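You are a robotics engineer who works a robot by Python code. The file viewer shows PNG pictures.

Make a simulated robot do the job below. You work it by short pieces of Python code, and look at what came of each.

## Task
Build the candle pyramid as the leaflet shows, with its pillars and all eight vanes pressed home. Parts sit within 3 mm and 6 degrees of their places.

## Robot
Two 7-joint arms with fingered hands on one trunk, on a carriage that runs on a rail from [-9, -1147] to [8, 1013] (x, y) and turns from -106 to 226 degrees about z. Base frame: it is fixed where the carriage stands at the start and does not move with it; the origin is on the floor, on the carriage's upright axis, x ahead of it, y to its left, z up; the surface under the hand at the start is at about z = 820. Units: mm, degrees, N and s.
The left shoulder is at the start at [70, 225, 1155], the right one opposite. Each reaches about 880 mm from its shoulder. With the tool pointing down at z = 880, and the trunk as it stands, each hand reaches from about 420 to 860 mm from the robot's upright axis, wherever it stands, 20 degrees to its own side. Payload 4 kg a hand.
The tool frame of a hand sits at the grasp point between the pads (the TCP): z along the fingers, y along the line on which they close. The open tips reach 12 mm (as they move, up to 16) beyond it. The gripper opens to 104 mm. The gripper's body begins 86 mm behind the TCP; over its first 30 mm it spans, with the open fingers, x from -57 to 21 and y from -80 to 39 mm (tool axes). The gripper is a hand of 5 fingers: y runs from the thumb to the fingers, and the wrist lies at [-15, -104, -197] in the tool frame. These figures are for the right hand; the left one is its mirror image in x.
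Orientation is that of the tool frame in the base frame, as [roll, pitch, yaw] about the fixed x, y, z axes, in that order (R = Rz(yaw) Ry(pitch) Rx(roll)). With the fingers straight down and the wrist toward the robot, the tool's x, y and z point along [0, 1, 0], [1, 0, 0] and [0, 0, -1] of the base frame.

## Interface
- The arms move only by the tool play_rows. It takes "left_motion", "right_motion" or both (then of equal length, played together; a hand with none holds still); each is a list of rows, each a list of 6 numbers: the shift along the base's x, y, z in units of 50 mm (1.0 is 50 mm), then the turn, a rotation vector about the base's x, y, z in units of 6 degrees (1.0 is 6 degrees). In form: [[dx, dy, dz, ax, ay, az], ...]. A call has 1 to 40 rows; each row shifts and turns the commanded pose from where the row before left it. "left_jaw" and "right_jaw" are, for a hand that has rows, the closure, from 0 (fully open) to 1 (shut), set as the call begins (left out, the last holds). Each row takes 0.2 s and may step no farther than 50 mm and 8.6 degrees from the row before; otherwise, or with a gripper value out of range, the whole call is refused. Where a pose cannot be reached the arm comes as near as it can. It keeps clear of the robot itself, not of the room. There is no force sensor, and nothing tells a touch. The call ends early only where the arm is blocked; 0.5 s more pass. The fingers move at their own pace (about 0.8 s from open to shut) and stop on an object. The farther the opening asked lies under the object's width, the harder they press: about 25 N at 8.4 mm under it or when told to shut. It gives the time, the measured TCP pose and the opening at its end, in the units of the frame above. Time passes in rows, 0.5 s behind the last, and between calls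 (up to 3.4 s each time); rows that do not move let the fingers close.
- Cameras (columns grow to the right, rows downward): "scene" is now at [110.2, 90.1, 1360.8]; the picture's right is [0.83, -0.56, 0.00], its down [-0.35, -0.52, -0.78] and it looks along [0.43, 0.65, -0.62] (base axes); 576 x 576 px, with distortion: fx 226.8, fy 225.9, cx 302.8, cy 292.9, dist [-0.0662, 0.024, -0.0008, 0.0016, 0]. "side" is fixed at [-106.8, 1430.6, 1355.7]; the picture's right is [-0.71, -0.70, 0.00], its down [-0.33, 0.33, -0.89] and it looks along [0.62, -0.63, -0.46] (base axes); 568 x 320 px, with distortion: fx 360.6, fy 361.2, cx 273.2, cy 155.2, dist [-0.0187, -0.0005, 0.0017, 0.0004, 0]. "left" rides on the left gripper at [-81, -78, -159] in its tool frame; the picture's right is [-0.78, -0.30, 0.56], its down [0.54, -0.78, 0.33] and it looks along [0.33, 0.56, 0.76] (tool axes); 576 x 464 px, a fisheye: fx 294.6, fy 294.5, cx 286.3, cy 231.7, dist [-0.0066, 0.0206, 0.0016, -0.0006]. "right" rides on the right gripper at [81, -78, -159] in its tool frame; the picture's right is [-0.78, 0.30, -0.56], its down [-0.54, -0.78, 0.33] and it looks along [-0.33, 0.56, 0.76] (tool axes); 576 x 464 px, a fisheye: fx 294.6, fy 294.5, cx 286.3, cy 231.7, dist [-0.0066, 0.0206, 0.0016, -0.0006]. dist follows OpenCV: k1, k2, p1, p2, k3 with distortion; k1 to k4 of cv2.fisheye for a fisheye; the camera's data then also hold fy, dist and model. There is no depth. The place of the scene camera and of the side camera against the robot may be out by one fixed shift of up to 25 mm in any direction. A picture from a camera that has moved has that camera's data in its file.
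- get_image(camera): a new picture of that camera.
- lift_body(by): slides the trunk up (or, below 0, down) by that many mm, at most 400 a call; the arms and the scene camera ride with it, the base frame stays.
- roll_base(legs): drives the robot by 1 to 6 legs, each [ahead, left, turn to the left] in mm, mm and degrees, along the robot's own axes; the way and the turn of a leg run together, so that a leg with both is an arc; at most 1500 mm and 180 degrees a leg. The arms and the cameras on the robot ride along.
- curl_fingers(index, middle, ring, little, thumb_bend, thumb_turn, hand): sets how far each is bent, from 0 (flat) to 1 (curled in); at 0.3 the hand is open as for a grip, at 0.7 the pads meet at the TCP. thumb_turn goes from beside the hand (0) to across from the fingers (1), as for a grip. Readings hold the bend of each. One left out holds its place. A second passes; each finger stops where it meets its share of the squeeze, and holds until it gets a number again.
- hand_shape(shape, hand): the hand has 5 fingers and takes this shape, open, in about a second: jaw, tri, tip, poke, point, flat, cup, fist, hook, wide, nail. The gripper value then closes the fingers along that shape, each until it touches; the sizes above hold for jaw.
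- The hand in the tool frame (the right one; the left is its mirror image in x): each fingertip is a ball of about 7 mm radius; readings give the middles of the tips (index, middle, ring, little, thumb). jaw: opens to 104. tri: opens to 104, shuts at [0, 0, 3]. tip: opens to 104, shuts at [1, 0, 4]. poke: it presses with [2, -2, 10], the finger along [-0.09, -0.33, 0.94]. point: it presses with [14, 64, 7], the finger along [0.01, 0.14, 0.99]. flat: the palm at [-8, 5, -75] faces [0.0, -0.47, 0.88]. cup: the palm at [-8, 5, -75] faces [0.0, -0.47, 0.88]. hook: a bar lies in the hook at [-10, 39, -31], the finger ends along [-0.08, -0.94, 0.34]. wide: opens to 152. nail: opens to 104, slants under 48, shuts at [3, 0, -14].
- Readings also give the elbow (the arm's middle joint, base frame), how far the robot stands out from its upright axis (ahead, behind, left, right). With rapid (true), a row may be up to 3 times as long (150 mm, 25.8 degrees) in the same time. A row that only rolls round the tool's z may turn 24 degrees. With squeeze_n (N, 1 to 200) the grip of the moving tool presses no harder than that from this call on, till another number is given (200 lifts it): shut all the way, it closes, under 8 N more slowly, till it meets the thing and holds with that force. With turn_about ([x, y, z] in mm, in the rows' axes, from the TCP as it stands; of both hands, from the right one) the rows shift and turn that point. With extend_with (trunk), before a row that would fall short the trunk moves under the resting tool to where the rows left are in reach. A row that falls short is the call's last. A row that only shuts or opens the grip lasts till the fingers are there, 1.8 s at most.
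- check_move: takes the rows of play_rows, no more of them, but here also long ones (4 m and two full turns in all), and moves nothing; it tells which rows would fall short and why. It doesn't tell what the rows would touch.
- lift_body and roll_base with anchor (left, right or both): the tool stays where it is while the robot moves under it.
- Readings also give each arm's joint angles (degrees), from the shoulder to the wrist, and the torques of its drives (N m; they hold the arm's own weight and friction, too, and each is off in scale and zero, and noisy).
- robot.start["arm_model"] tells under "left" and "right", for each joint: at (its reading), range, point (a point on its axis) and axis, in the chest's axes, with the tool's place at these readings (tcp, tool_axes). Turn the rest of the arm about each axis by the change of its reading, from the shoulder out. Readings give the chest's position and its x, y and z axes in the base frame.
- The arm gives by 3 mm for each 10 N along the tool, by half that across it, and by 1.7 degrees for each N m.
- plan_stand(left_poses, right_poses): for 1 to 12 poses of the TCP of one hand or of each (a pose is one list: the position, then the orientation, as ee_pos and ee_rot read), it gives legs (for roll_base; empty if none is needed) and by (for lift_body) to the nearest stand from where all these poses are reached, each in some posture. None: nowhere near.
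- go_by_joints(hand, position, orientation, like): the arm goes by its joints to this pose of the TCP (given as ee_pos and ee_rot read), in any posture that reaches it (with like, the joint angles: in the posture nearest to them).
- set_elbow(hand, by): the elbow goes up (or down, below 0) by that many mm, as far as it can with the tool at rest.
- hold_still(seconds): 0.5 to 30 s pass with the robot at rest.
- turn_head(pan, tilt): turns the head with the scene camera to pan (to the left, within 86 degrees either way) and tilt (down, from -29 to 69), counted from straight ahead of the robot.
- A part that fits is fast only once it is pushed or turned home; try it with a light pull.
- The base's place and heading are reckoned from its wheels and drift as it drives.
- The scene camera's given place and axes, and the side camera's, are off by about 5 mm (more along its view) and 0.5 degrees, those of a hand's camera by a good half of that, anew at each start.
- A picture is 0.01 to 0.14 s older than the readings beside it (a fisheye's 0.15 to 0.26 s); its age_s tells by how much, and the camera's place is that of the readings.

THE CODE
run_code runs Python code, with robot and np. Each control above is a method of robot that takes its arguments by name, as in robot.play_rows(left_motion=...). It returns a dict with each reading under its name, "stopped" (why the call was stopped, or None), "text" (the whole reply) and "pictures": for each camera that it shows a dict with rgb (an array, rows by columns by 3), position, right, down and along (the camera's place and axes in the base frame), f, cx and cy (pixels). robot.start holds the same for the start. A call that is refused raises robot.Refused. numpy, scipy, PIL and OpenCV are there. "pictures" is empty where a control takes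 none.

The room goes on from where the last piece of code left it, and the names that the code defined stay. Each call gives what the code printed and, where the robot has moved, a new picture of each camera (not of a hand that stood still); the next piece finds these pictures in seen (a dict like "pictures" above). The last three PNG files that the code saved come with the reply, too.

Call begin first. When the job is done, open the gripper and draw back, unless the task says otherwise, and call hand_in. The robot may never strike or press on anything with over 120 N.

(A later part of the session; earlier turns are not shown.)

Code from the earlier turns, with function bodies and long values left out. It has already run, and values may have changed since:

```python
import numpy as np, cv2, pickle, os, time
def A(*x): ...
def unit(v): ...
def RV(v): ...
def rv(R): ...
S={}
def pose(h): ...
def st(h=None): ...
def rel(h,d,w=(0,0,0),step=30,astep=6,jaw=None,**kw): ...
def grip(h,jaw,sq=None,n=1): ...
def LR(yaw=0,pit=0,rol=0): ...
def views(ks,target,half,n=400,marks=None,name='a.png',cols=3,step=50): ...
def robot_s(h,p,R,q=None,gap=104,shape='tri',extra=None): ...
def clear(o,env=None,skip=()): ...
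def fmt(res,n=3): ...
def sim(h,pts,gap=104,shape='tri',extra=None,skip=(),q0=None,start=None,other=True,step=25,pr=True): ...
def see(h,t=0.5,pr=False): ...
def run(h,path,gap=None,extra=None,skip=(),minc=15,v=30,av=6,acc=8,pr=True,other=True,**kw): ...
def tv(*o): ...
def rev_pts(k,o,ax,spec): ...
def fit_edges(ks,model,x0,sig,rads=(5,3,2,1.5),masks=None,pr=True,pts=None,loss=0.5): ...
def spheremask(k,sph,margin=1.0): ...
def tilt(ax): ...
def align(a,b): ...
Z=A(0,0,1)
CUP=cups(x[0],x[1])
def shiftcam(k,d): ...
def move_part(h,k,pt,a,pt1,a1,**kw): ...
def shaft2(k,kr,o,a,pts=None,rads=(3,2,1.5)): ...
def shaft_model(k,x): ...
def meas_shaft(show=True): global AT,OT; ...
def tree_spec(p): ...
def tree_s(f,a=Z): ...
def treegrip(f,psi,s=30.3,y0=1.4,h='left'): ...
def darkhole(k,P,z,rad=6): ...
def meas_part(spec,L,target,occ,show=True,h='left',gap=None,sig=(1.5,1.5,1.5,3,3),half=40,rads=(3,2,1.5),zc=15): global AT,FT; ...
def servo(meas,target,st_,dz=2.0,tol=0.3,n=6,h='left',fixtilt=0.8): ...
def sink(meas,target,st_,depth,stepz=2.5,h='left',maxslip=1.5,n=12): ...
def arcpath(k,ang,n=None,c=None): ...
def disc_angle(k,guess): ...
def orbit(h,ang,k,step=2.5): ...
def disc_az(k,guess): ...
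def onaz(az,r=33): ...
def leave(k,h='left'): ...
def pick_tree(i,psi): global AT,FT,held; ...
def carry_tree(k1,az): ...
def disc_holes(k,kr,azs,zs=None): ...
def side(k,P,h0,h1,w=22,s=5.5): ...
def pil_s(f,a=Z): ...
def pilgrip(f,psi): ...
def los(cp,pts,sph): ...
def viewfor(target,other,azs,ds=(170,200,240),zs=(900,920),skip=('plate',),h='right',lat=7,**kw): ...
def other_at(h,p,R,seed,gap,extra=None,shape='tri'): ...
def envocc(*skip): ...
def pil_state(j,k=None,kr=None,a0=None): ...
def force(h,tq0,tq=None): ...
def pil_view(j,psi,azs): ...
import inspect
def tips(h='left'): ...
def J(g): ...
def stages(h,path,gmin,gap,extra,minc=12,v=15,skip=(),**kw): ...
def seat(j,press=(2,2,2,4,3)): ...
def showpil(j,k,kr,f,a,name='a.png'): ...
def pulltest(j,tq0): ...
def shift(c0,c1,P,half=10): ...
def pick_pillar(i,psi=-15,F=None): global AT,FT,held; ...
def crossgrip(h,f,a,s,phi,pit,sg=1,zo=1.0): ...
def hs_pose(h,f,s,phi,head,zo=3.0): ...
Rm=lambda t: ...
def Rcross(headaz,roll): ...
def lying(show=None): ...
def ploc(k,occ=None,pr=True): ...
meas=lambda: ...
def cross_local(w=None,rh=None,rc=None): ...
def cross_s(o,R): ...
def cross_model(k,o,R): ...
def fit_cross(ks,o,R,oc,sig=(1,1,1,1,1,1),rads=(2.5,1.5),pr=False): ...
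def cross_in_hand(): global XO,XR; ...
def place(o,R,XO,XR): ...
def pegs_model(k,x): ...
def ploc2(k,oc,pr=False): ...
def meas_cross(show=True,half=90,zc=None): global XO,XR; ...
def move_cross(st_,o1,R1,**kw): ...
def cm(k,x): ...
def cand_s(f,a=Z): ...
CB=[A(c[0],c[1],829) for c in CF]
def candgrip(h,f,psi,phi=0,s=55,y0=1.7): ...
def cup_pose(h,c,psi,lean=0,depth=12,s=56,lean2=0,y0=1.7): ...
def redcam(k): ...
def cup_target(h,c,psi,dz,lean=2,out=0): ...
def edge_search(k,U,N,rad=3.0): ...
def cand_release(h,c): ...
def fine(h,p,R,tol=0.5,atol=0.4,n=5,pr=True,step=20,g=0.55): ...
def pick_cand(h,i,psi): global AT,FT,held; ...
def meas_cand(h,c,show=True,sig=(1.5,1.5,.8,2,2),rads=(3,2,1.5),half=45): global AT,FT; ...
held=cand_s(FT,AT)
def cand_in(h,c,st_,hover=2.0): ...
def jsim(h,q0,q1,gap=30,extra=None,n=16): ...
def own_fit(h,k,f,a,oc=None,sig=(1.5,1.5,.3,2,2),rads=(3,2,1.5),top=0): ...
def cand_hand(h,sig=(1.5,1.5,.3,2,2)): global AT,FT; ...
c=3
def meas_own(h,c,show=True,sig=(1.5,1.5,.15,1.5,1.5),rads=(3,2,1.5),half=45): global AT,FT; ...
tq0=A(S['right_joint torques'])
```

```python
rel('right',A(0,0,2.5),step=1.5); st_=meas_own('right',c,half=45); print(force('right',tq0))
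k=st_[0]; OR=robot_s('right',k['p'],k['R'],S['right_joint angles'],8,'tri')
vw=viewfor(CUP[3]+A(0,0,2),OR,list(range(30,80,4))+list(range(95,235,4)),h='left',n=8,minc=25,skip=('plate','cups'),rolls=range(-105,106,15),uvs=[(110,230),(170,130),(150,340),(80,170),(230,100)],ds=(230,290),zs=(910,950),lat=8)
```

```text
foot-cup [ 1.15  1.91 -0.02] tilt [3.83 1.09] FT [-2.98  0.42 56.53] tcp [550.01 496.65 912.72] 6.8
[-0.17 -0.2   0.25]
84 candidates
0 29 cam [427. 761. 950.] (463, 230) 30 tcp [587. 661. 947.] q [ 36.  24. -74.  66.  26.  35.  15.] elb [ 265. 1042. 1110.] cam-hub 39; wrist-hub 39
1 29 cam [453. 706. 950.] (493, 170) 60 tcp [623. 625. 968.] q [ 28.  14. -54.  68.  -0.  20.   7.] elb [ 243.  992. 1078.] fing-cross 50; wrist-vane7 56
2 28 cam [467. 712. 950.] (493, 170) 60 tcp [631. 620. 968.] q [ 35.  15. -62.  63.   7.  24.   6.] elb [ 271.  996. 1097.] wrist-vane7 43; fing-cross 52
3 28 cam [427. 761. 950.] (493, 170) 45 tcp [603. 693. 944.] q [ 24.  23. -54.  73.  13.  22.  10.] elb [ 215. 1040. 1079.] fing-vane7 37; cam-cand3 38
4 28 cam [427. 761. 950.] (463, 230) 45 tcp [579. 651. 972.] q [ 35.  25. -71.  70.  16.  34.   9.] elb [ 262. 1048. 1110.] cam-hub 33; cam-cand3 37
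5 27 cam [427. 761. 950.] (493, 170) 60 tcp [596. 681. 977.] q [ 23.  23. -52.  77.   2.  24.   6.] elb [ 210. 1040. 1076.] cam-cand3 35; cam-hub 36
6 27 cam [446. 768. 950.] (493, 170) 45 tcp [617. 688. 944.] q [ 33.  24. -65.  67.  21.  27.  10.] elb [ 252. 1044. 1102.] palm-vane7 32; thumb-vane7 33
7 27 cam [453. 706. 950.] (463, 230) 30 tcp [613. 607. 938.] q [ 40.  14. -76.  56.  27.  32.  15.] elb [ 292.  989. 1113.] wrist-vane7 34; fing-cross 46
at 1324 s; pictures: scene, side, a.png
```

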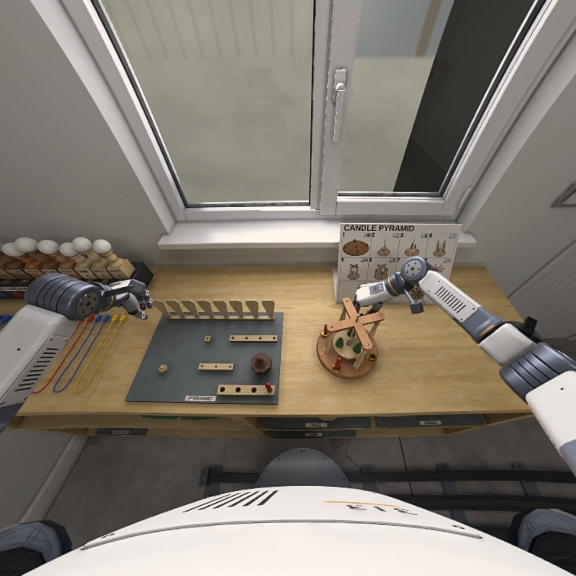

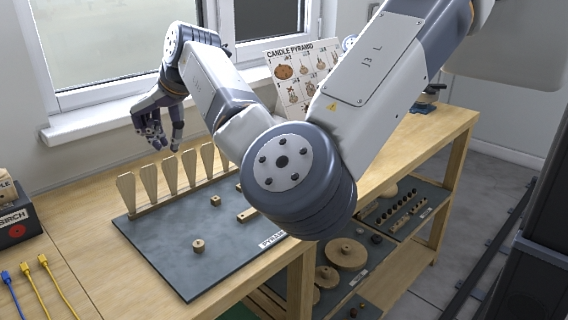

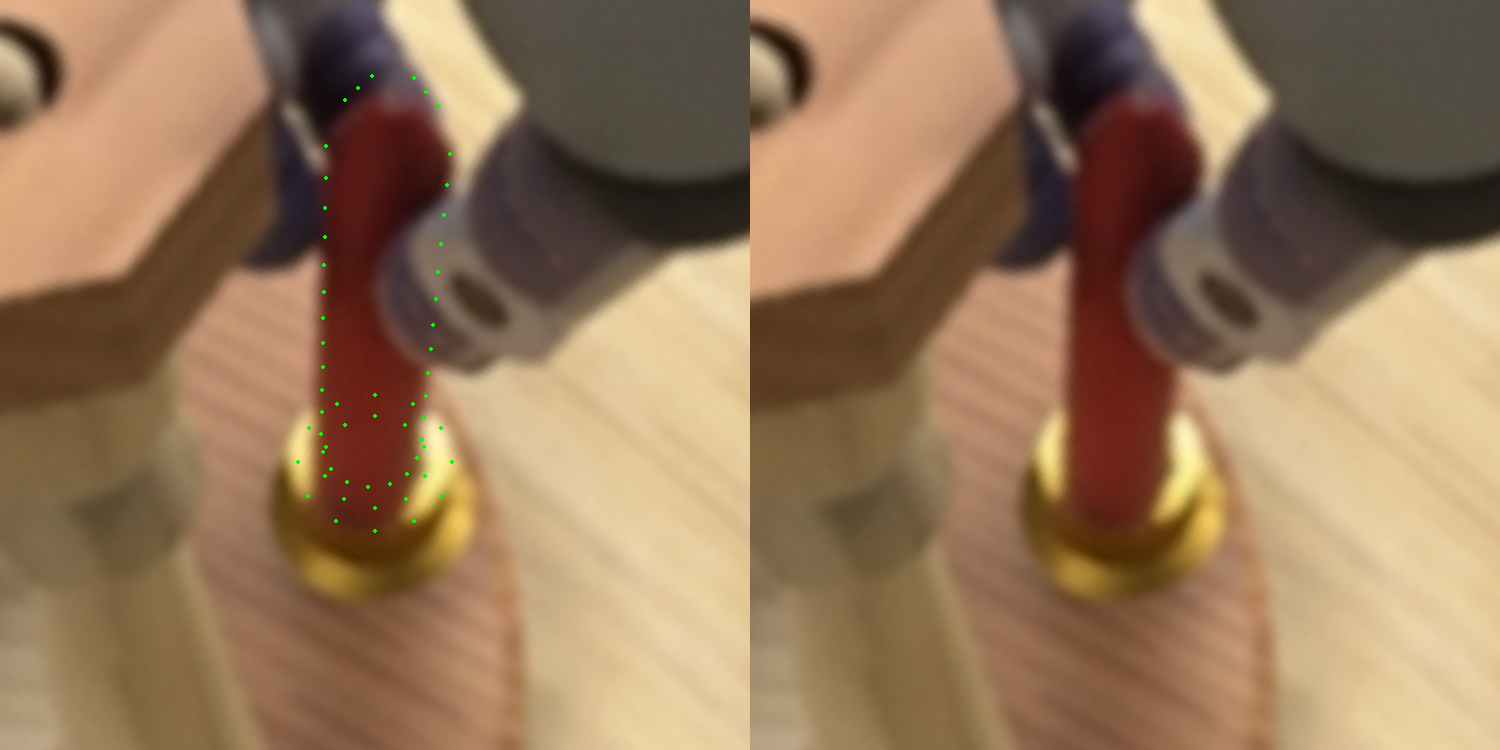

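```python
rel('right',A(0,0,4),step=2); print(S['right_finger_gap'],tips('right'))
pv,Rv=vw[1][1],vw[1][2]; p,R=pose('left'); Rm=RV(rv(Rv@R.T)*0.5)@R
path=[(A(530,950,1060),Rm),(A(600,760,1050),Rv),(pv+A(0,30,25),Rv),(pv,Rv)]
run('left',path,minc=25,v=30)
k=see('right'); kl=see('left',0)
views([k,kl],CUP[3]+A(0,0,28),50,800)
```

```text
8.5 [  8.4   9.9   3.1  -9.2   9.8   3.8   0.3 -11.    3.4]
[ 530.  950. 1060.] q [ -6.  45.  -9. 123.  26. -34.  15.] mg 21  elb [  68. 1163. 1124.] | fing-vane2 111; fing-vane1 113; fing-vane3 114
[ 600.  760. 1050.] q [ 33.  42. -62.  93.  25.  18.  -0.] mg 23  elb [ 226. 1138. 1150.] | thumb-vane7 83; thumb-vane6 89; thumb-vane5 100
[623. 655. 993.] q [ 33.  23. -63.  75.  22.  18.  -6.] mg 46  elb [ 257. 1039. 1103.] | thumb-vane7 63; wrist-vane7 64; cam-hub 67
[623. 625. 968.] q [ 33.  17. -63.  68.  21.  21.  -8.] mg 40  elb [ 260. 1005. 1093.] | fing-cross 50; wrist-vane7 56; fing-P0 60
at 1331 s; pictures: scene, right, left, side, a.png
```

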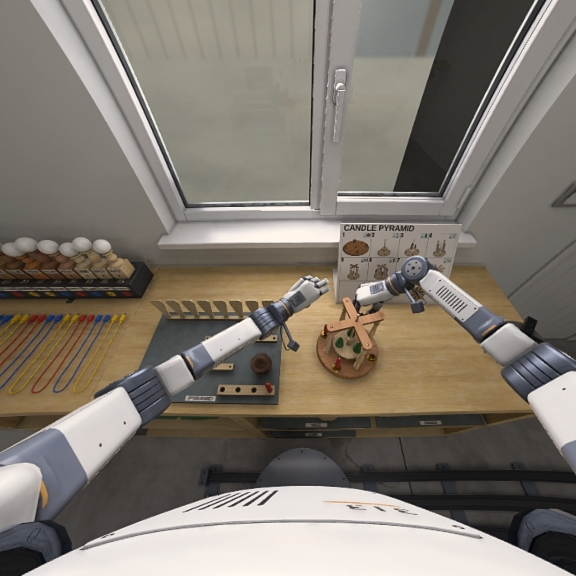

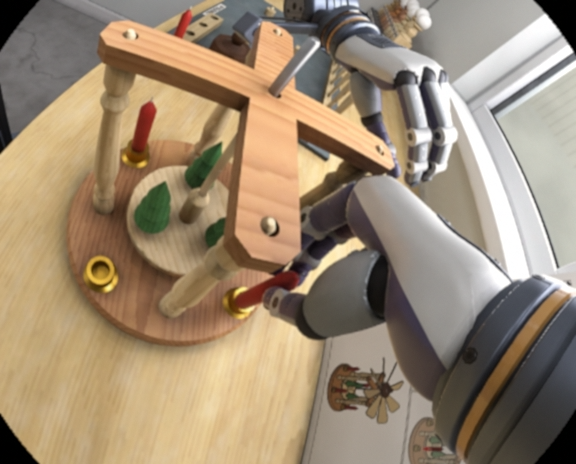

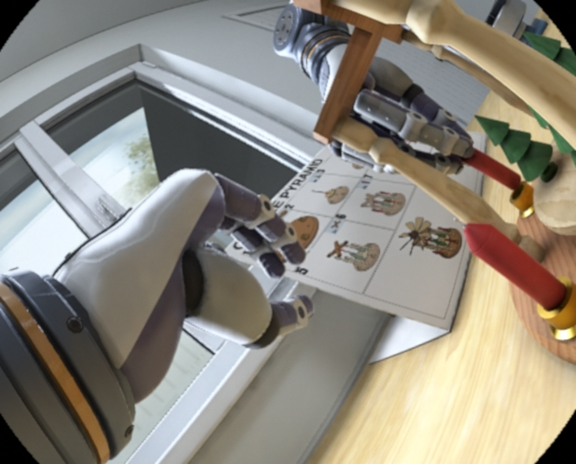

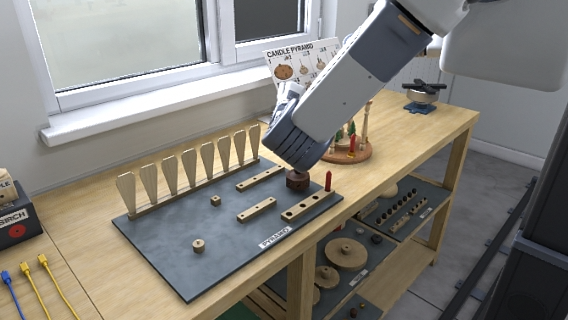

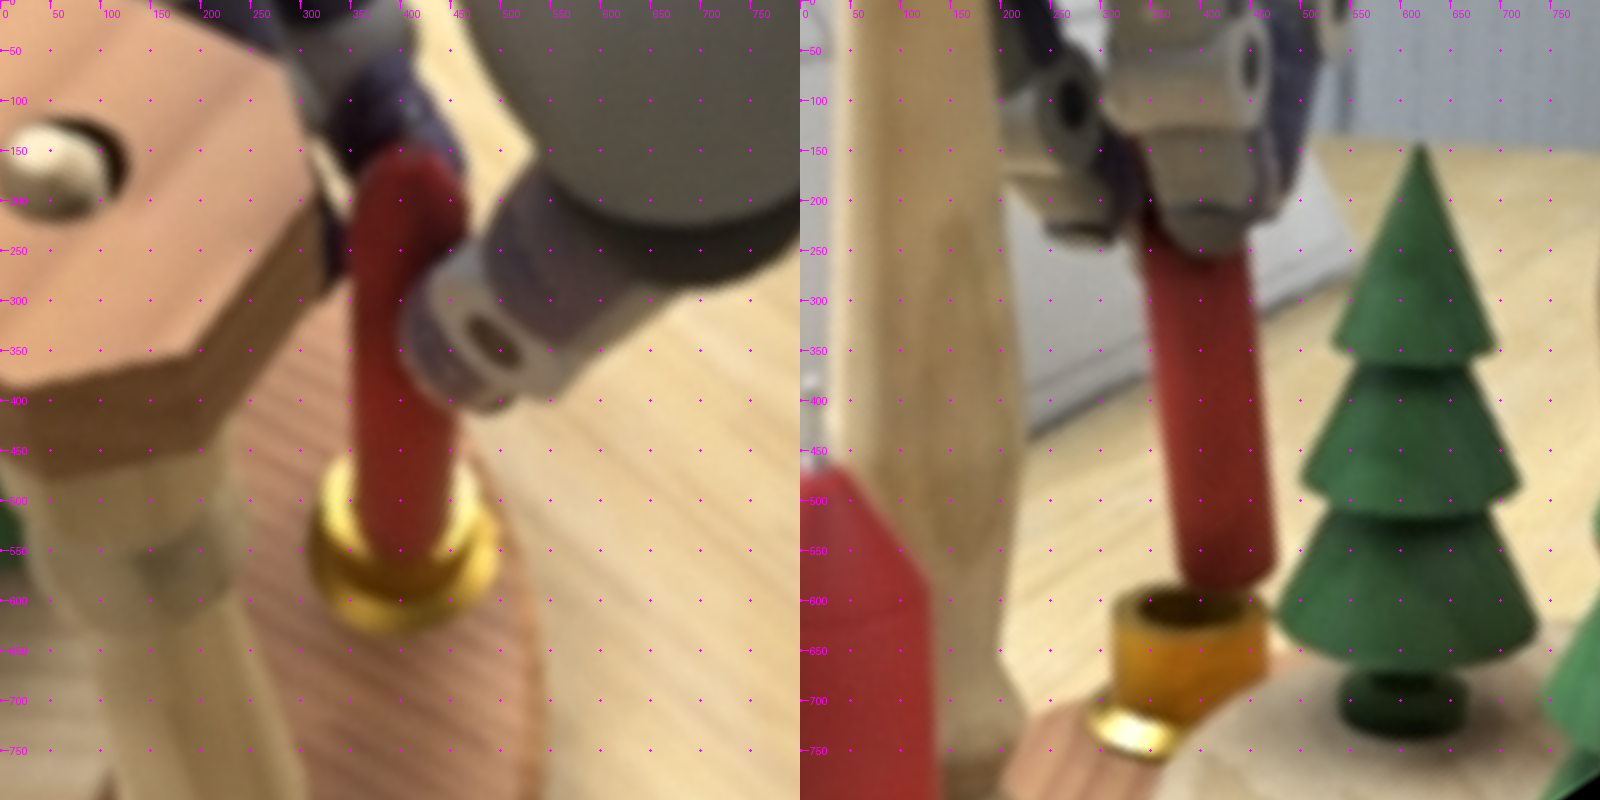

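```python
def cuploc(k,c,oc):
    sm=spheremask(k,oc,.5)
    def m(k,x):
        el=np.degrees(np.arcsin(unit(k['position']-CUP[c])[2]))
        return rev_pts(k,CUP[c]+x,Z,[('c',0,10.6,14),('c',0,6.8,10)] if el>40 else [('s',-10,-1,10.1,10.1,6),('c',0,6.8,5,'near'),('c',0,10.1,5,'far')])
    return shiftcam(k,-fit_edges([k],m,np.zeros(3),[1,1,.7],rads=(2.5,1.5),masks=[sm],pr=False))
src=inspect.getsource(meas_cand).replace("k=ploc2(k,oc); kr=ploc2(kr,oc);","k=ploc2(k,oc); kr=cuploc(ploc2(kr,oc),c,oc);")
exec(src)
f1=tv((0,(404,520)),(1,(428,572))); t1=tv((0,(408,250)),(1,(393,250))); print(f1-CUP[3],tilt(unit(t1-f1)))
a1=unit(k['p']+k['R']@A(0,.8,3)-f1); print(tilt(a1))
FT=k['R'].T@(f1-k['p']); AT=k['R'].T@a1
st_=meas_cand('right',3)
```

```text
tri [547.14 494.13 860.28] res [ 0.72 -1.35  1.32  0.64]
tri [552.46 500.65 905.42] res [-10.14  25.31 -24.   -15.38]
[-2.61 -3.57  4.07] [6.72 8.22]
[2.57 3.32]
foot-cup [-2.9  -3.48  4.92] tilt [3.53 2.73] FT [-0.36 -5.26 55.6 ] tcp [549.09 496.72 916.89] 6.3
at 1331 s; pictures: scene, side, a.png
```

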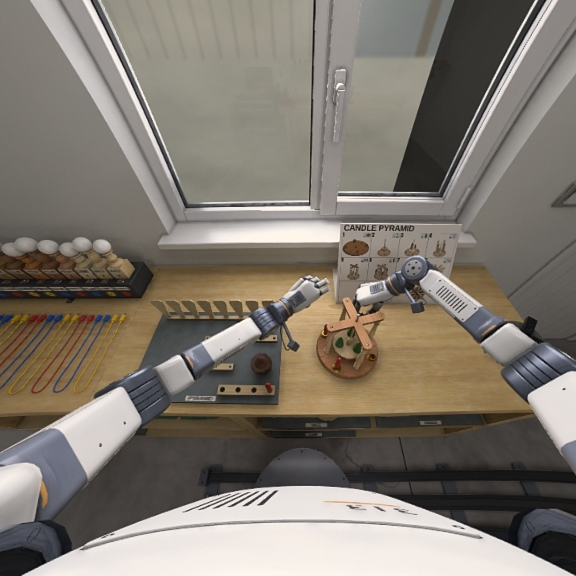

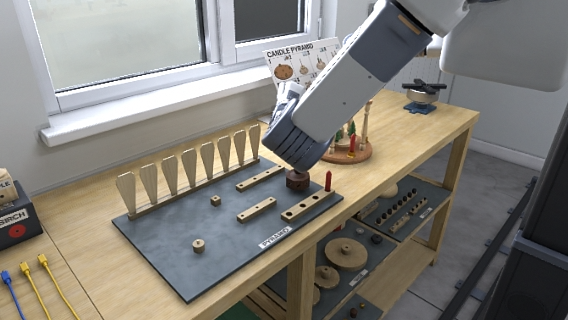

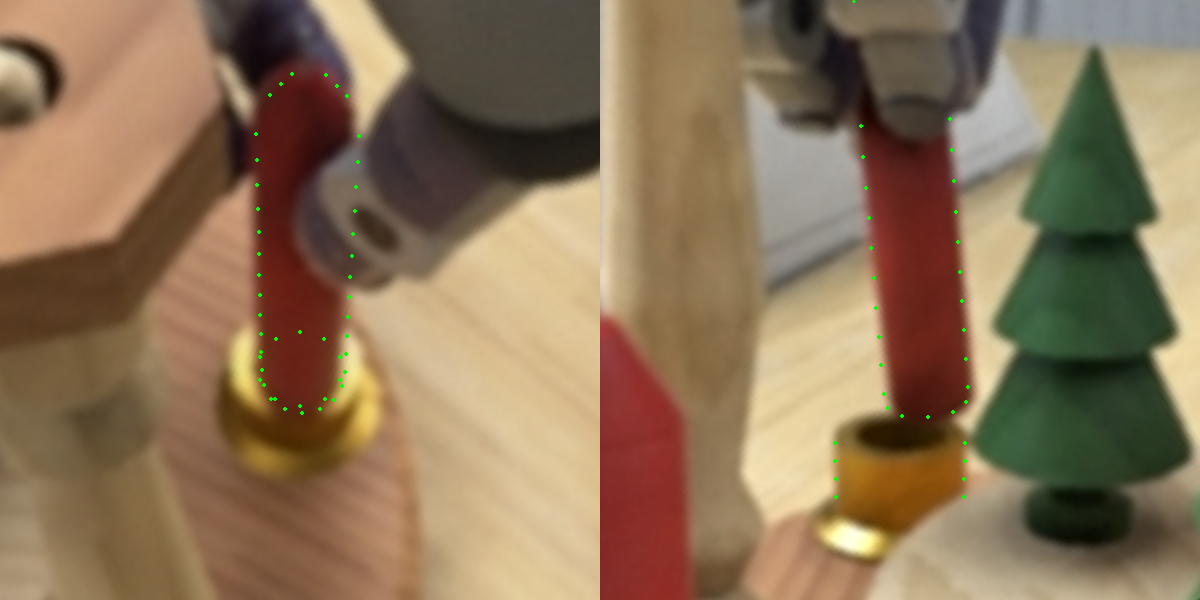

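```python
k,kr,f,a=st_
a1=unit(A(2.3,0,57.3)); dR=align(a,a1); p1=CUP[3]+A(0,0,4)+dR@(k['p']-f)
print(fmt(clear(robot_s('right',p1,dR@k['R'],None,8,'tri')),4))
move_part('right',k,f,a,CUP[3]+A(0,0,4),a1,step=3,astep=1)
st_=meas_cand('right',3,False)
st_=cand_in('right',3,st_)
```

```text
fing-P0 13; fing-cross 17; thumb-cross 20; palm-cross 22
foot-cup [ 0.14 -0.25  2.99] tilt [2.62 0.34] FT [-0.06 -5.62 55.78] tcp [551.17 497.42 915.24] 6.3
foot-cup [ 0.04 -0.15  0.81] tilt [2.74 0.6 ] FT [-0.04 -5.7  55.58] tcp [551.08 497.64 912.88] 6.3
    F [-0.1  -0.08  0.1 ]
foot-cup [ 0.13 -0.1  -0.85] tilt [2.68 0.7 ] FT [-0.21 -5.75 55.43] tcp [551.04 497.73 911.09] 6.3
    F [-0.07 -0.27  0.35]
foot-cup [-0.3  -0.81 -3.47] tilt [2.06 1.11] FT [-0.68 -6.14 55.4 ] tcp [550.1  497.45 908.48] 6.3
    F [-0.17 -0.22  0.39]
foot-cup [-0.38 -0.98 -6.1 ] tilt [2.06 1.31] FT [-0.65 -6.26 55.34] tcp [550.1  497.41 905.8 ] 6.3
    F [-0.16  0.01  0.02]
foot-cup [-0.32 -1.04 -8.45] tilt [2.03 1.24] FT [-0.71 -6.1  55.32] tcp [550.1  497.19 903.41] 6.3
    F [-0.13  0.17  0.05]
foot-cup [ -0.74  -1.25 -10.7 ] tilt [1.53 0.69] FT [-1.34 -5.51 55.51] tcp [548.98 496.41 901.32] 6.3
    F [-0.27 -0.16  0.38]
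foot-cup [ -0.3   -0.84 -12.67] tilt [1.16 1.04] FT [-1.49 -5.99 55.3 ] tcp [549.28 497.38 899.18] 6.3
    F [-0.13  0.12 -1.12]
foot-cup [ -0.32  -1.51 -13.75] tilt [1.14 1.65] FT [-1.43 -5.7  55.13] tcp [549.27 496.46 897.9 ] 7.9
    F [ 0.13  0.78 -2.91]
foot-cup [ -0.32  -1.44 -13.76] tilt [1.31 1.79] FT [-1.48 -5.73 54.97] tcp [549.22 496.59 897.73] 7.9
at 1343 s; pictures: scene, right, side, a.png
```

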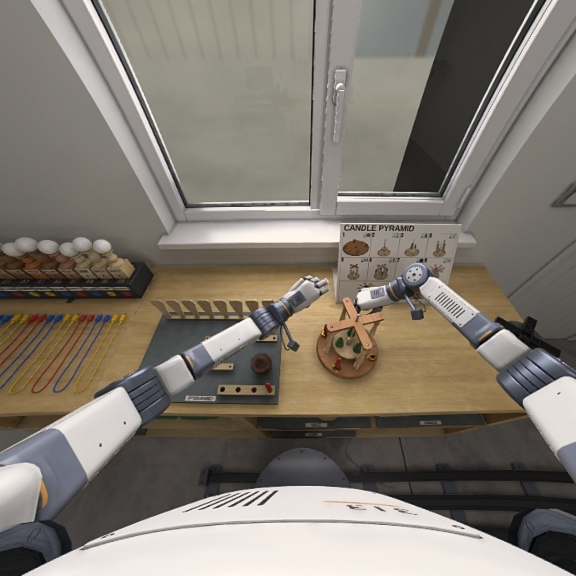

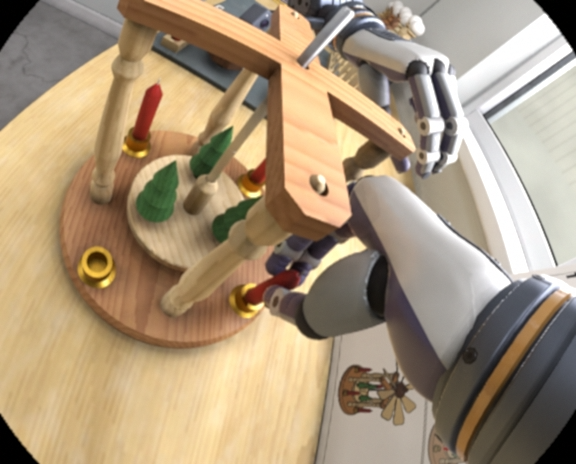

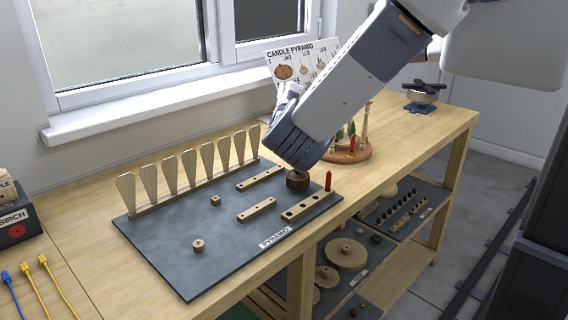

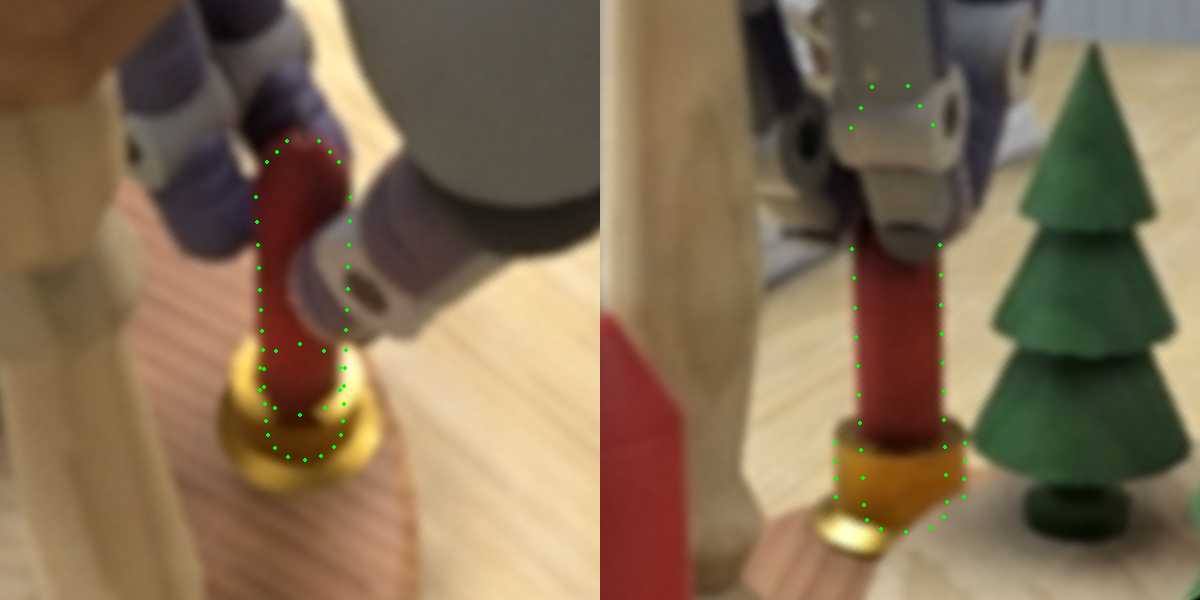

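```python
cand_release('right',3)
p,R=cup_pose('right',2,10,2.5,-3); OR=other_at('right',p,R,[10,60,-50,120,10,-50,40],8)
vw=viewfor(CUP[2]+A(0,0,2),OR,list(range(60,180,4)),h='left',n=6,minc=25,skip=('plate','cups'),rolls=range(-45,106,15),uvs=[(110,230),(170,130),(150,340),(80,170),(230,100)],ds=(230,290),zs=(920,950),lat=8)
```

```text
push [ 0.19  0.03 -2.8 ] sank 0.51
[551. 495. 916.] q [ 38.  38. -45.  71.  93. -69. -75.] mg 46  elb [ 257.  277. 1153.] | fing-P0 12; fing-cross 18; thumb-cross 20
[553. 494. 934.] q [ 39.  39. -45.  73.  93. -70. -73.] mg 45  elb [ 258.  272. 1159.] | fing-cross 12; fing-P0 14; thumb-cross 23
[588. 472. 941.] q [ 44.  36. -45.  62.  95. -74. -79.] mg 41  elb [ 284.  288. 1170.] | fing-cross 25; fing-P0 28; thumb-cross 43
58 candidates
0 41 cam [213. 657. 920.] (493, 170) 45 tcp [401. 670. 928.] q [-24.   4. -33.  94.  18.  29. -36.] elb [ -47.  934. 1046.] fing-P3 54; palm-cand3 63
1 40 cam [227. 672. 950.] (423, 340) 45 tcp [292. 495. 947.] q [  35.   14. -101.  108.  -10.  -32.  -46.] elb [ 260.  991. 1087.] thumb-other.thumb 77; wrist-other.cam 78
2 40 cam [213. 657. 950.] (423, 340) 45 tcp [290. 485. 947.] q [ 28.  12. -96. 107. -12. -35. -50.] elb [ 230.  978. 1066.] thumb-other.thumb 76; wrist-other.cam 77
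3 40 cam [425. 761. 950.] (493, 170) 45 tcp [560. 630. 944.] q [ 44.  23. -85.  64.  20.  38.  20.] elb [ 299. 1037. 1134.] cam-hub 36; thumb-C0 36
4 40 cam [241. 686. 920.] (423, 340) 60 tcp [287. 503. 911.] q [  33.   14. -105.  103.  -18.  -31.  -56.] elb [ 254.  991. 1082.] fing-table 66; cam-table 83
5 40 cam [241. 686. 950.] (423, 340) 45 tcp [293. 505. 947.] q [  41.   16. -105.  109.   -9.  -28.  -43.] elb [ 287. 1000. 1109.] fing-other.cam 74; palm-other.cam 79
at 1349 s; pictures: scene, right, side, a.png
```

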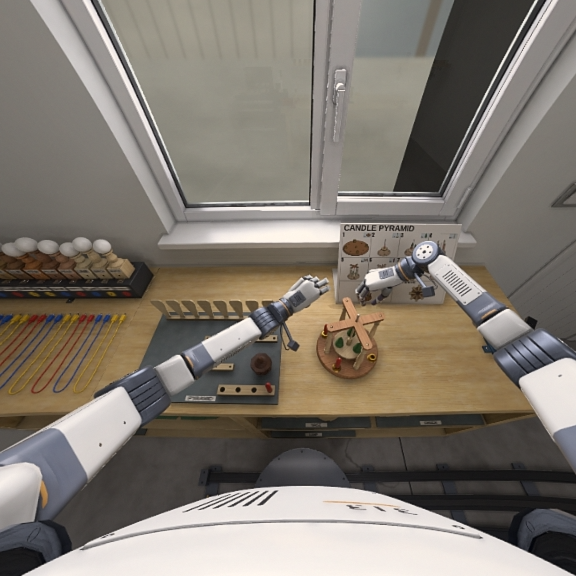

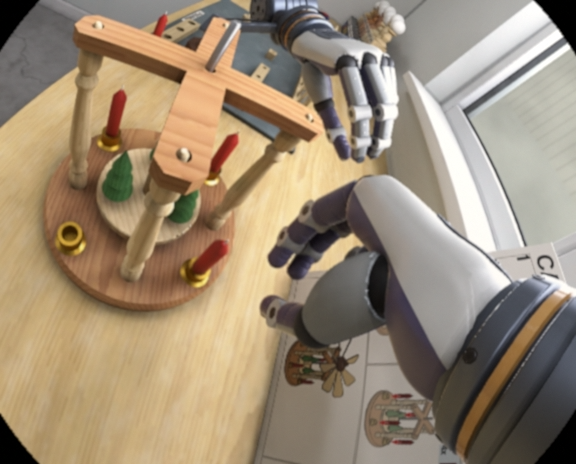

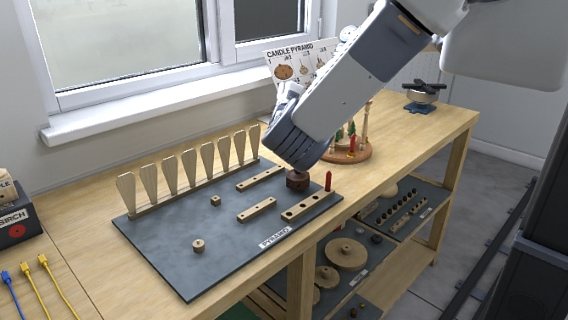

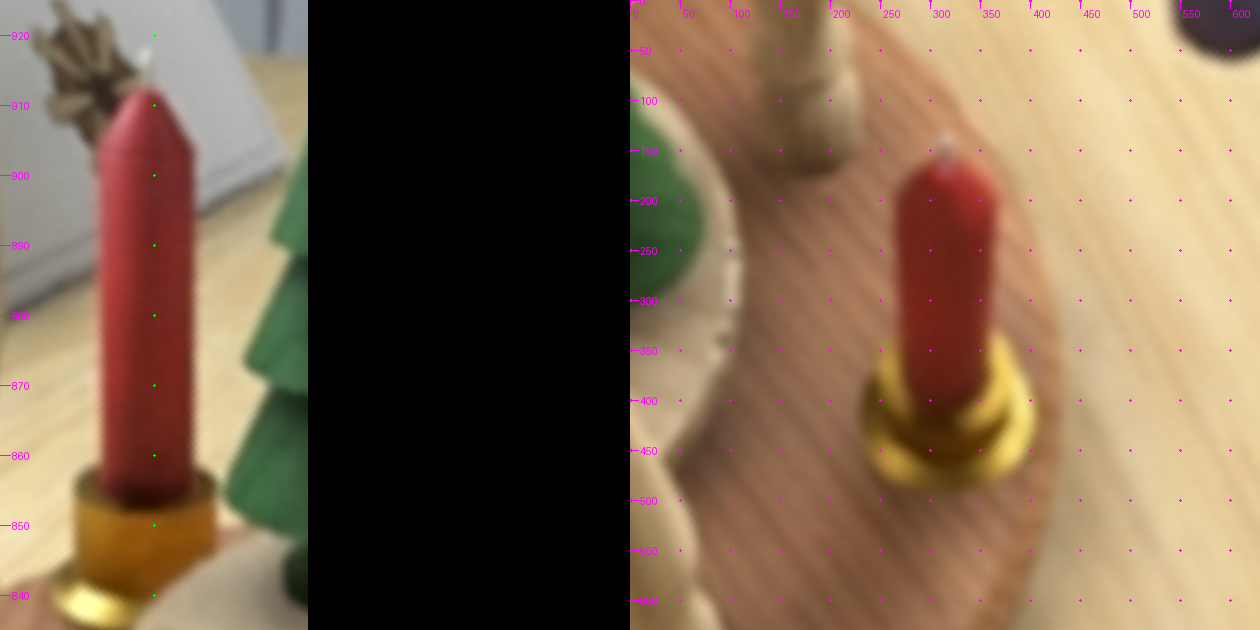

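```python
VL2=(vw[3][1].copy(),vw[3][2].copy())
run('left',[(pv+A(0,30,25),Rv),(A(600,760,1050),Rv),(A(570,950,1060),Rv)],minc=25,pr=False); st('left')
grip('right',J(27),sq=6)
pk,Rk=candgrip('right',CB[3],40,s=55,y0=1)
for leg in [[(A(590,440,942),LR(80)),(A(520,380,935),LR(70)),(A(400,385,930),LR(50)),(A(322,450,925),LR(45))],[(A(305,560,925),LR(50)),(A(312,660,935),LR(50))],[(A(330,735,955),LR(45)),(pk+A(0,-5,60),Rk),(pk+A(0,0,36),Rk)]]:
    run('right',leg,minc=14,v=25); print('   real',S['right_joint angles'],S['right_elbow'])
pick_cand('right',3,40)
```

```text
left [570.8, 950.4, 1059.2] [122.3, -25.1, 40.5] gap 20.7 q [32.5, 64.8, -64.1, 89.3, 22.8, 40.9, 13.1] elb [164.1, 1220.2, 1230.6]
[590. 440. 942.] q [ 44.  39. -45.  66.  90. -72. -73.] mg 42  elb [ 275.  270. 1177.] | fing-C3 34; fing-cross 51; fing-P0 56
[520. 380. 935.] q [ 29.  54. -40.  83.  93. -62. -64.] mg 45  elb [ 191.  204. 1189.] | fing-cross 34; fing-P1 41; palm-cross 44
[400. 385. 930.] q [  3.  75. -38. 113.  79. -31. -28.] mg 31  elb [  98.  146. 1268.] | fing-cross 31; fing-P1 34; palm-cross 46
[322. 450. 925.] q [-14.  74. -34. 129.  37. -30.  12.] mg 15  elb [  68.  148. 1261.] | fing-cross 53; fing-P2 55; palm-cross 66
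   real [-13.4, 74.6, -33.9, 129.0, 35.9, -30.5, 13.1] [68.3, 147.0, 1261.5]
[305. 560. 925.] q [ -6.  53. -42. 133.  26. -51.  10.] mg 11  elb [  69.  207. 1151.] | fing-cross 28; palm-cross 30; fing-P2 31
[312. 660. 935.] q [  1.  33. -50. 131.  15. -68.  11.] mg 11  elb [  95.  300. 1071.] | palm-cross 41; fing-cross 45; palm-P2 51
   real [2.3, 33.9, -51.3, 130.6, 15.6, -67.2, 12.3] [99.9, 296.6, 1076.8]
[330. 735. 955.] q [  7.  18. -55. 126.   6. -78.  17.] mg 14  elb [ 125.  385. 1041.] | fing-cand3 48; thumb-cand3 78; palm-cross 87
[343. 782. 947.] q [  8.   9. -58. 118.  -1. -79.  21.] mg 22  elb [ 132.  439. 1032.] | fing-cand3 34; thumb-cand3 38; fing-hub 64
[343. 787. 923.] q [  7.   9. -58. 114.  -2. -75.  22.] mg 30  elb [ 126.  438. 1031.] | fing-cand3 17; thumb-cand3 18; fing-hub 47
   real [6.9, 8.6, -58.2, 113.7, -2.4, -75.0, 21.3] [126.4, 439.0, 1033.3]
fine right 2 at [343.75 787.95 920.74] err [-0.39 -0.6  -0.74] [-0.08  0.02 -0.07]
fit [344.49 787.5  829.    -0.03  -0.08] sd [0.3  0.25 0.1  0.4  0.34] n 71 med 0.58
fine right 3 at [343.56 787.06 887.37] err [ 0.13 -0.28 -0.37] [-0.1   0.07 -0.07]
11.2 [  8.2  10.5   3.3  -8.6  11.2   3.8  -0.5 -11.7   2.3]
11.2 [  8.2  10.5   3.3  -8.6  11.2   3.8  -0.5 -11.7   2.3]
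FT [-1.8   0.31 56.63] grip pt [-0.38  0.44  3.15] axis [1.52 0.14] 11.2 [  8.2  10.5   3.3  -8.6  11.2   3.8  -0.5 -11.7   2.3]
FT [-2.72  0.35 56.63] grip pt [-0.29  0.72  3.19] axis [2.6  0.39] 11.2 [  8.2  10.5   3.3  -8.6  11.2   3.8  -0.5 -11.7   2.3]
at 1381 s; pictures: scene, right, left, side, a.png
```

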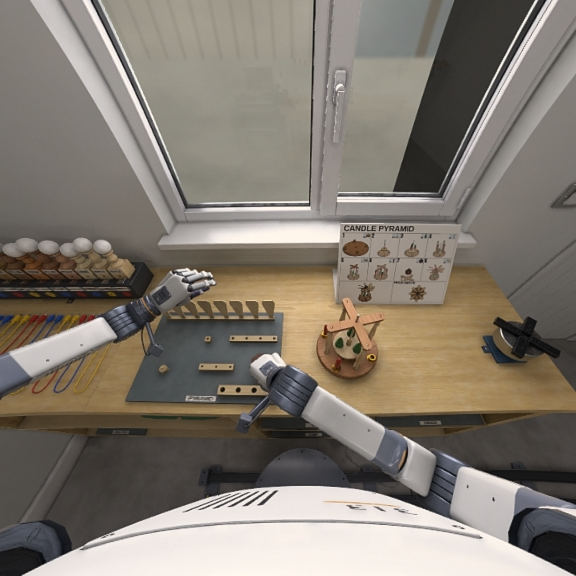

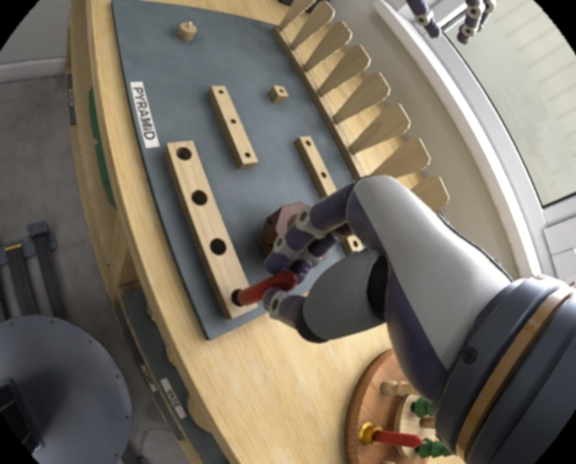

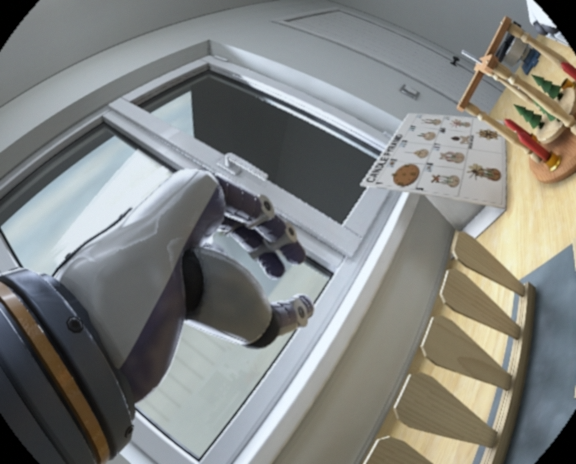

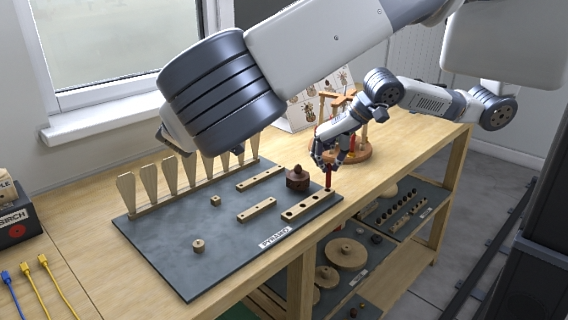

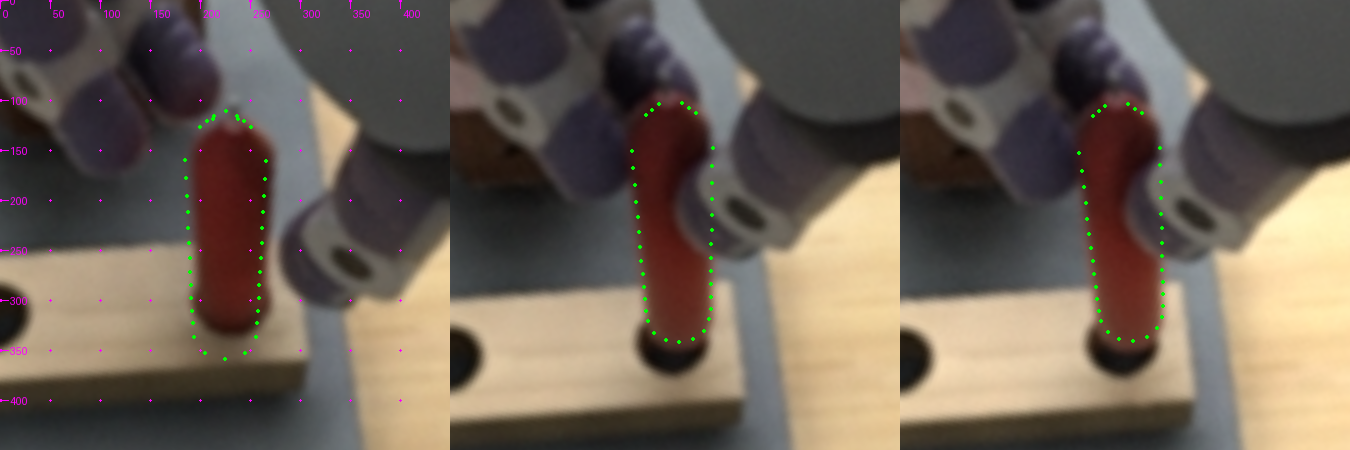

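```python
c=2; psi=10; p,R=pose('right')
legs=[[(p+A(0,0,18),None),(A(330,730,930),LR(45))],[(A(312,660,930),LR(50)),(A(305,560,925),LR(50)),(A(328,460,925),LR(42))],[cup_target('right',c,psi,14,2,60)],[cup_target('right',c,psi,8,2,16)]]
q,w=sim('right',[pp for l in legs for pp in l]+[cup_target('right',c,psi,4,2.5,0),cup_target('right',c,psi,-13,2.5,0)],gap=8,extra=held)
stages('right',legs,3,8,held,minc=8,v=18)
run('left',[(A(570,780,1040),VL2[1]),(VL2[0]+A(0,35,30),VL2[1]),(VL2[0]+A(0,8,5),VL2[1])],minc=25)
st_=meas_cand('right',2,rads=(4,3,2,1.5))
```

```text
[343. 787. 928.] q [  7.   8. -58. 115.  -2. -76.  21.] mg 29  elb [ 124.  439. 1031.] | held-tray 41; held-hub 42; held-table 49
[330. 730. 930.] q [  5.  19. -55. 123.   6. -73.  17.] mg 21  elb [ 115.  376. 1042.] | held-tray 41; held-table 50; held-hub 54
[312. 660. 930.] q [  2.  34. -52. 130.  15. -66.  12.] mg 14  elb [  99.  296. 1076.] | held-table 51; held-tray 65; fing-C1 79
[305. 560. 925.] q [ -4.  54. -44. 133.  26. -50.  11.] mg 11  elb [  74.  204. 1156.] | palm-cross 34; fing-cross 35; fing-P2 42
[328. 460. 925.] q [-12.  71. -35. 129.  33. -34.  17.] mg 11  elb [  67.  154. 1245.] | fing-cross 26; fing-P2 28; palm-cross 28
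[402. 418. 927.] q [-14.  60. -21. 123.  23. -45.  42.] mg 16  elb [  50.  181. 1191.] | fing-cross 44; held-table 47; fing-P2 47
[425. 456. 921.] q [ -6.  52. -27. 121.  21. -52.  39.] mg 22  elb [  71.  211. 1148.] | held-cups 9; fing-P1 22; held-plate 23
[433. 469. 917.] q [ -4.  49. -28. 120.  20. -53.  39.] mg 24  elb [  77.  223. 1135.] | held-cups 0; fing-P1 12; fing-cross 16
[433. 469. 900.] q [ -4.  48. -29. 117.  18. -51.  38.] mg 27  elb [  75.  228. 1129.] | held-cups -17; held-plate 2; fing-P1 12
[331.8, 730.2, 929.3] 8.8 [  9.   11.    4.2  -9.2  11.2   3.9  -0.8 -11.1   3.4]
[326.8, 458.6, 926.3] 7.0 [  8.8  10.9   3.7  -8.3   9.6   3.7  -0.6 -11.    2.2]
[402.7, 421.7, 925.7] 7.0 [  8.8  10.9   3.7  -8.3   9.6   3.7  -0.6 -11.    2.2]
[423.3, 453.5, 919.3] 6.9 [  8.8  10.9   3.7  -8.3   9.6   3.7   1.  -10.8   2.4]
[ 570.  780. 1040.] q [ 48.  46. -80.  82.  11.  41.  37.] mg 55  elb [ 262. 1156. 1202.] | thumb-vane7 75; thumb-vane6 81; thumb-vane5 86
[560. 665. 974.] q [ 42.  29. -79.  72.  11.  35.  28.] mg 52  elb [ 282. 1074. 1141.] | thumb-vane7 58; wrist-vane7 59; cam-hub 62
[560. 638. 949.] q [ 41.  24. -79.  66.  11.  37.  26.] mg 47  elb [ 285. 1042. 1126.] | cam-hub 39; thumb-C0 43; fing-C0 44
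foot-cup [-11.2  -14.39   7.87] tilt [ 1.95 -3.19] FT [-2.   -0.77 56.3 ] tcp [423.57 454.09 920.37] 7.4
at 1397 s; pictures: scene, right, left, side, a.png
```

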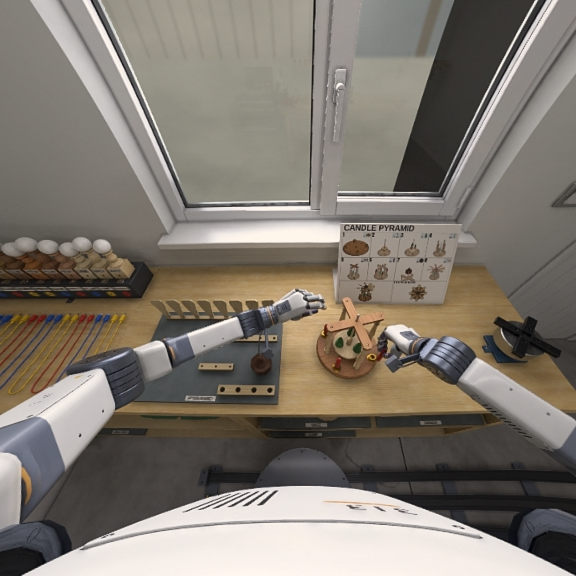

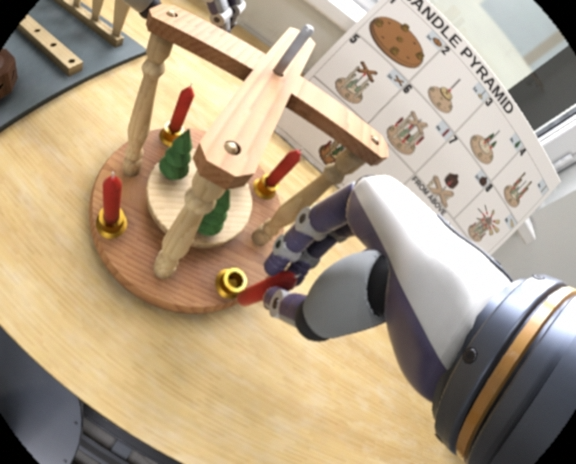

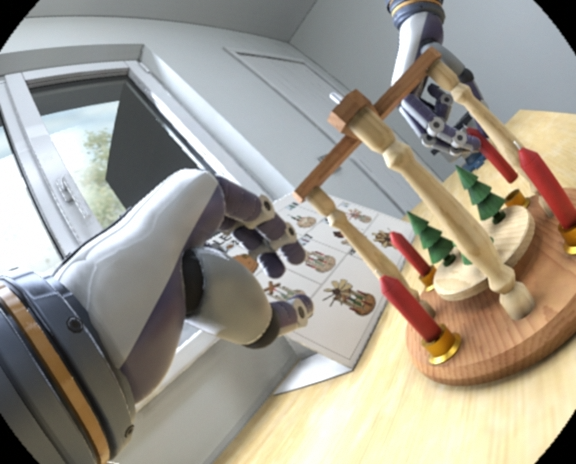

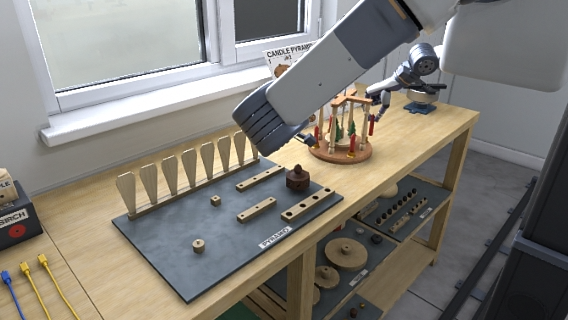

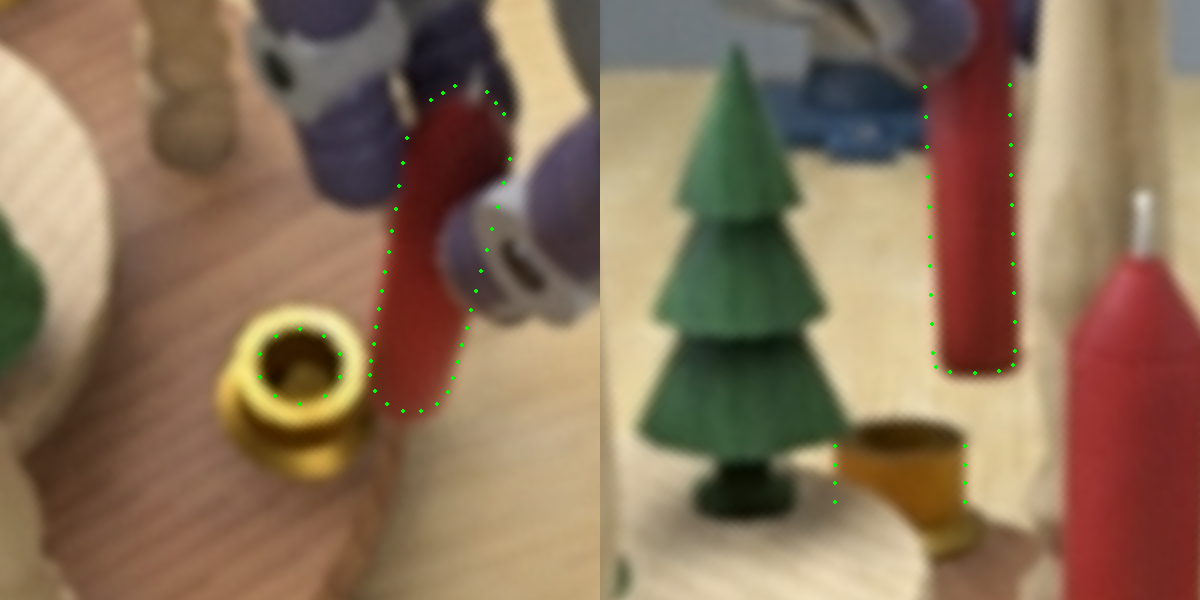

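```python
k,kr,f,a=st_
a1=unit(A(-1,-2,57.3)); dR=align(a,a1); p1=CUP[2]+A(0,0,3.5)+dR@(k['p']-f)
print(fmt(clear(robot_s('right',p1,dR@k['R'],None,8,'tri')),4))
move_part('right',k,f,a,CUP[2]+A(0,0,3.5),a1,step=4,astep=1)
st_=meas_cand('right',2,half=30)
```

```text
fing-P1 15; fing-cross 20; palm-cross 25; fing-treeA 29
foot-cup [-0.62 -0.07  3.57] tilt [-0.23 -1.93] FT [-1.6  -1.67 56.51] tcp [432.08 469.47 916.26] 7.9
at 1399 s; pictures: scene, right, side, a.png
```

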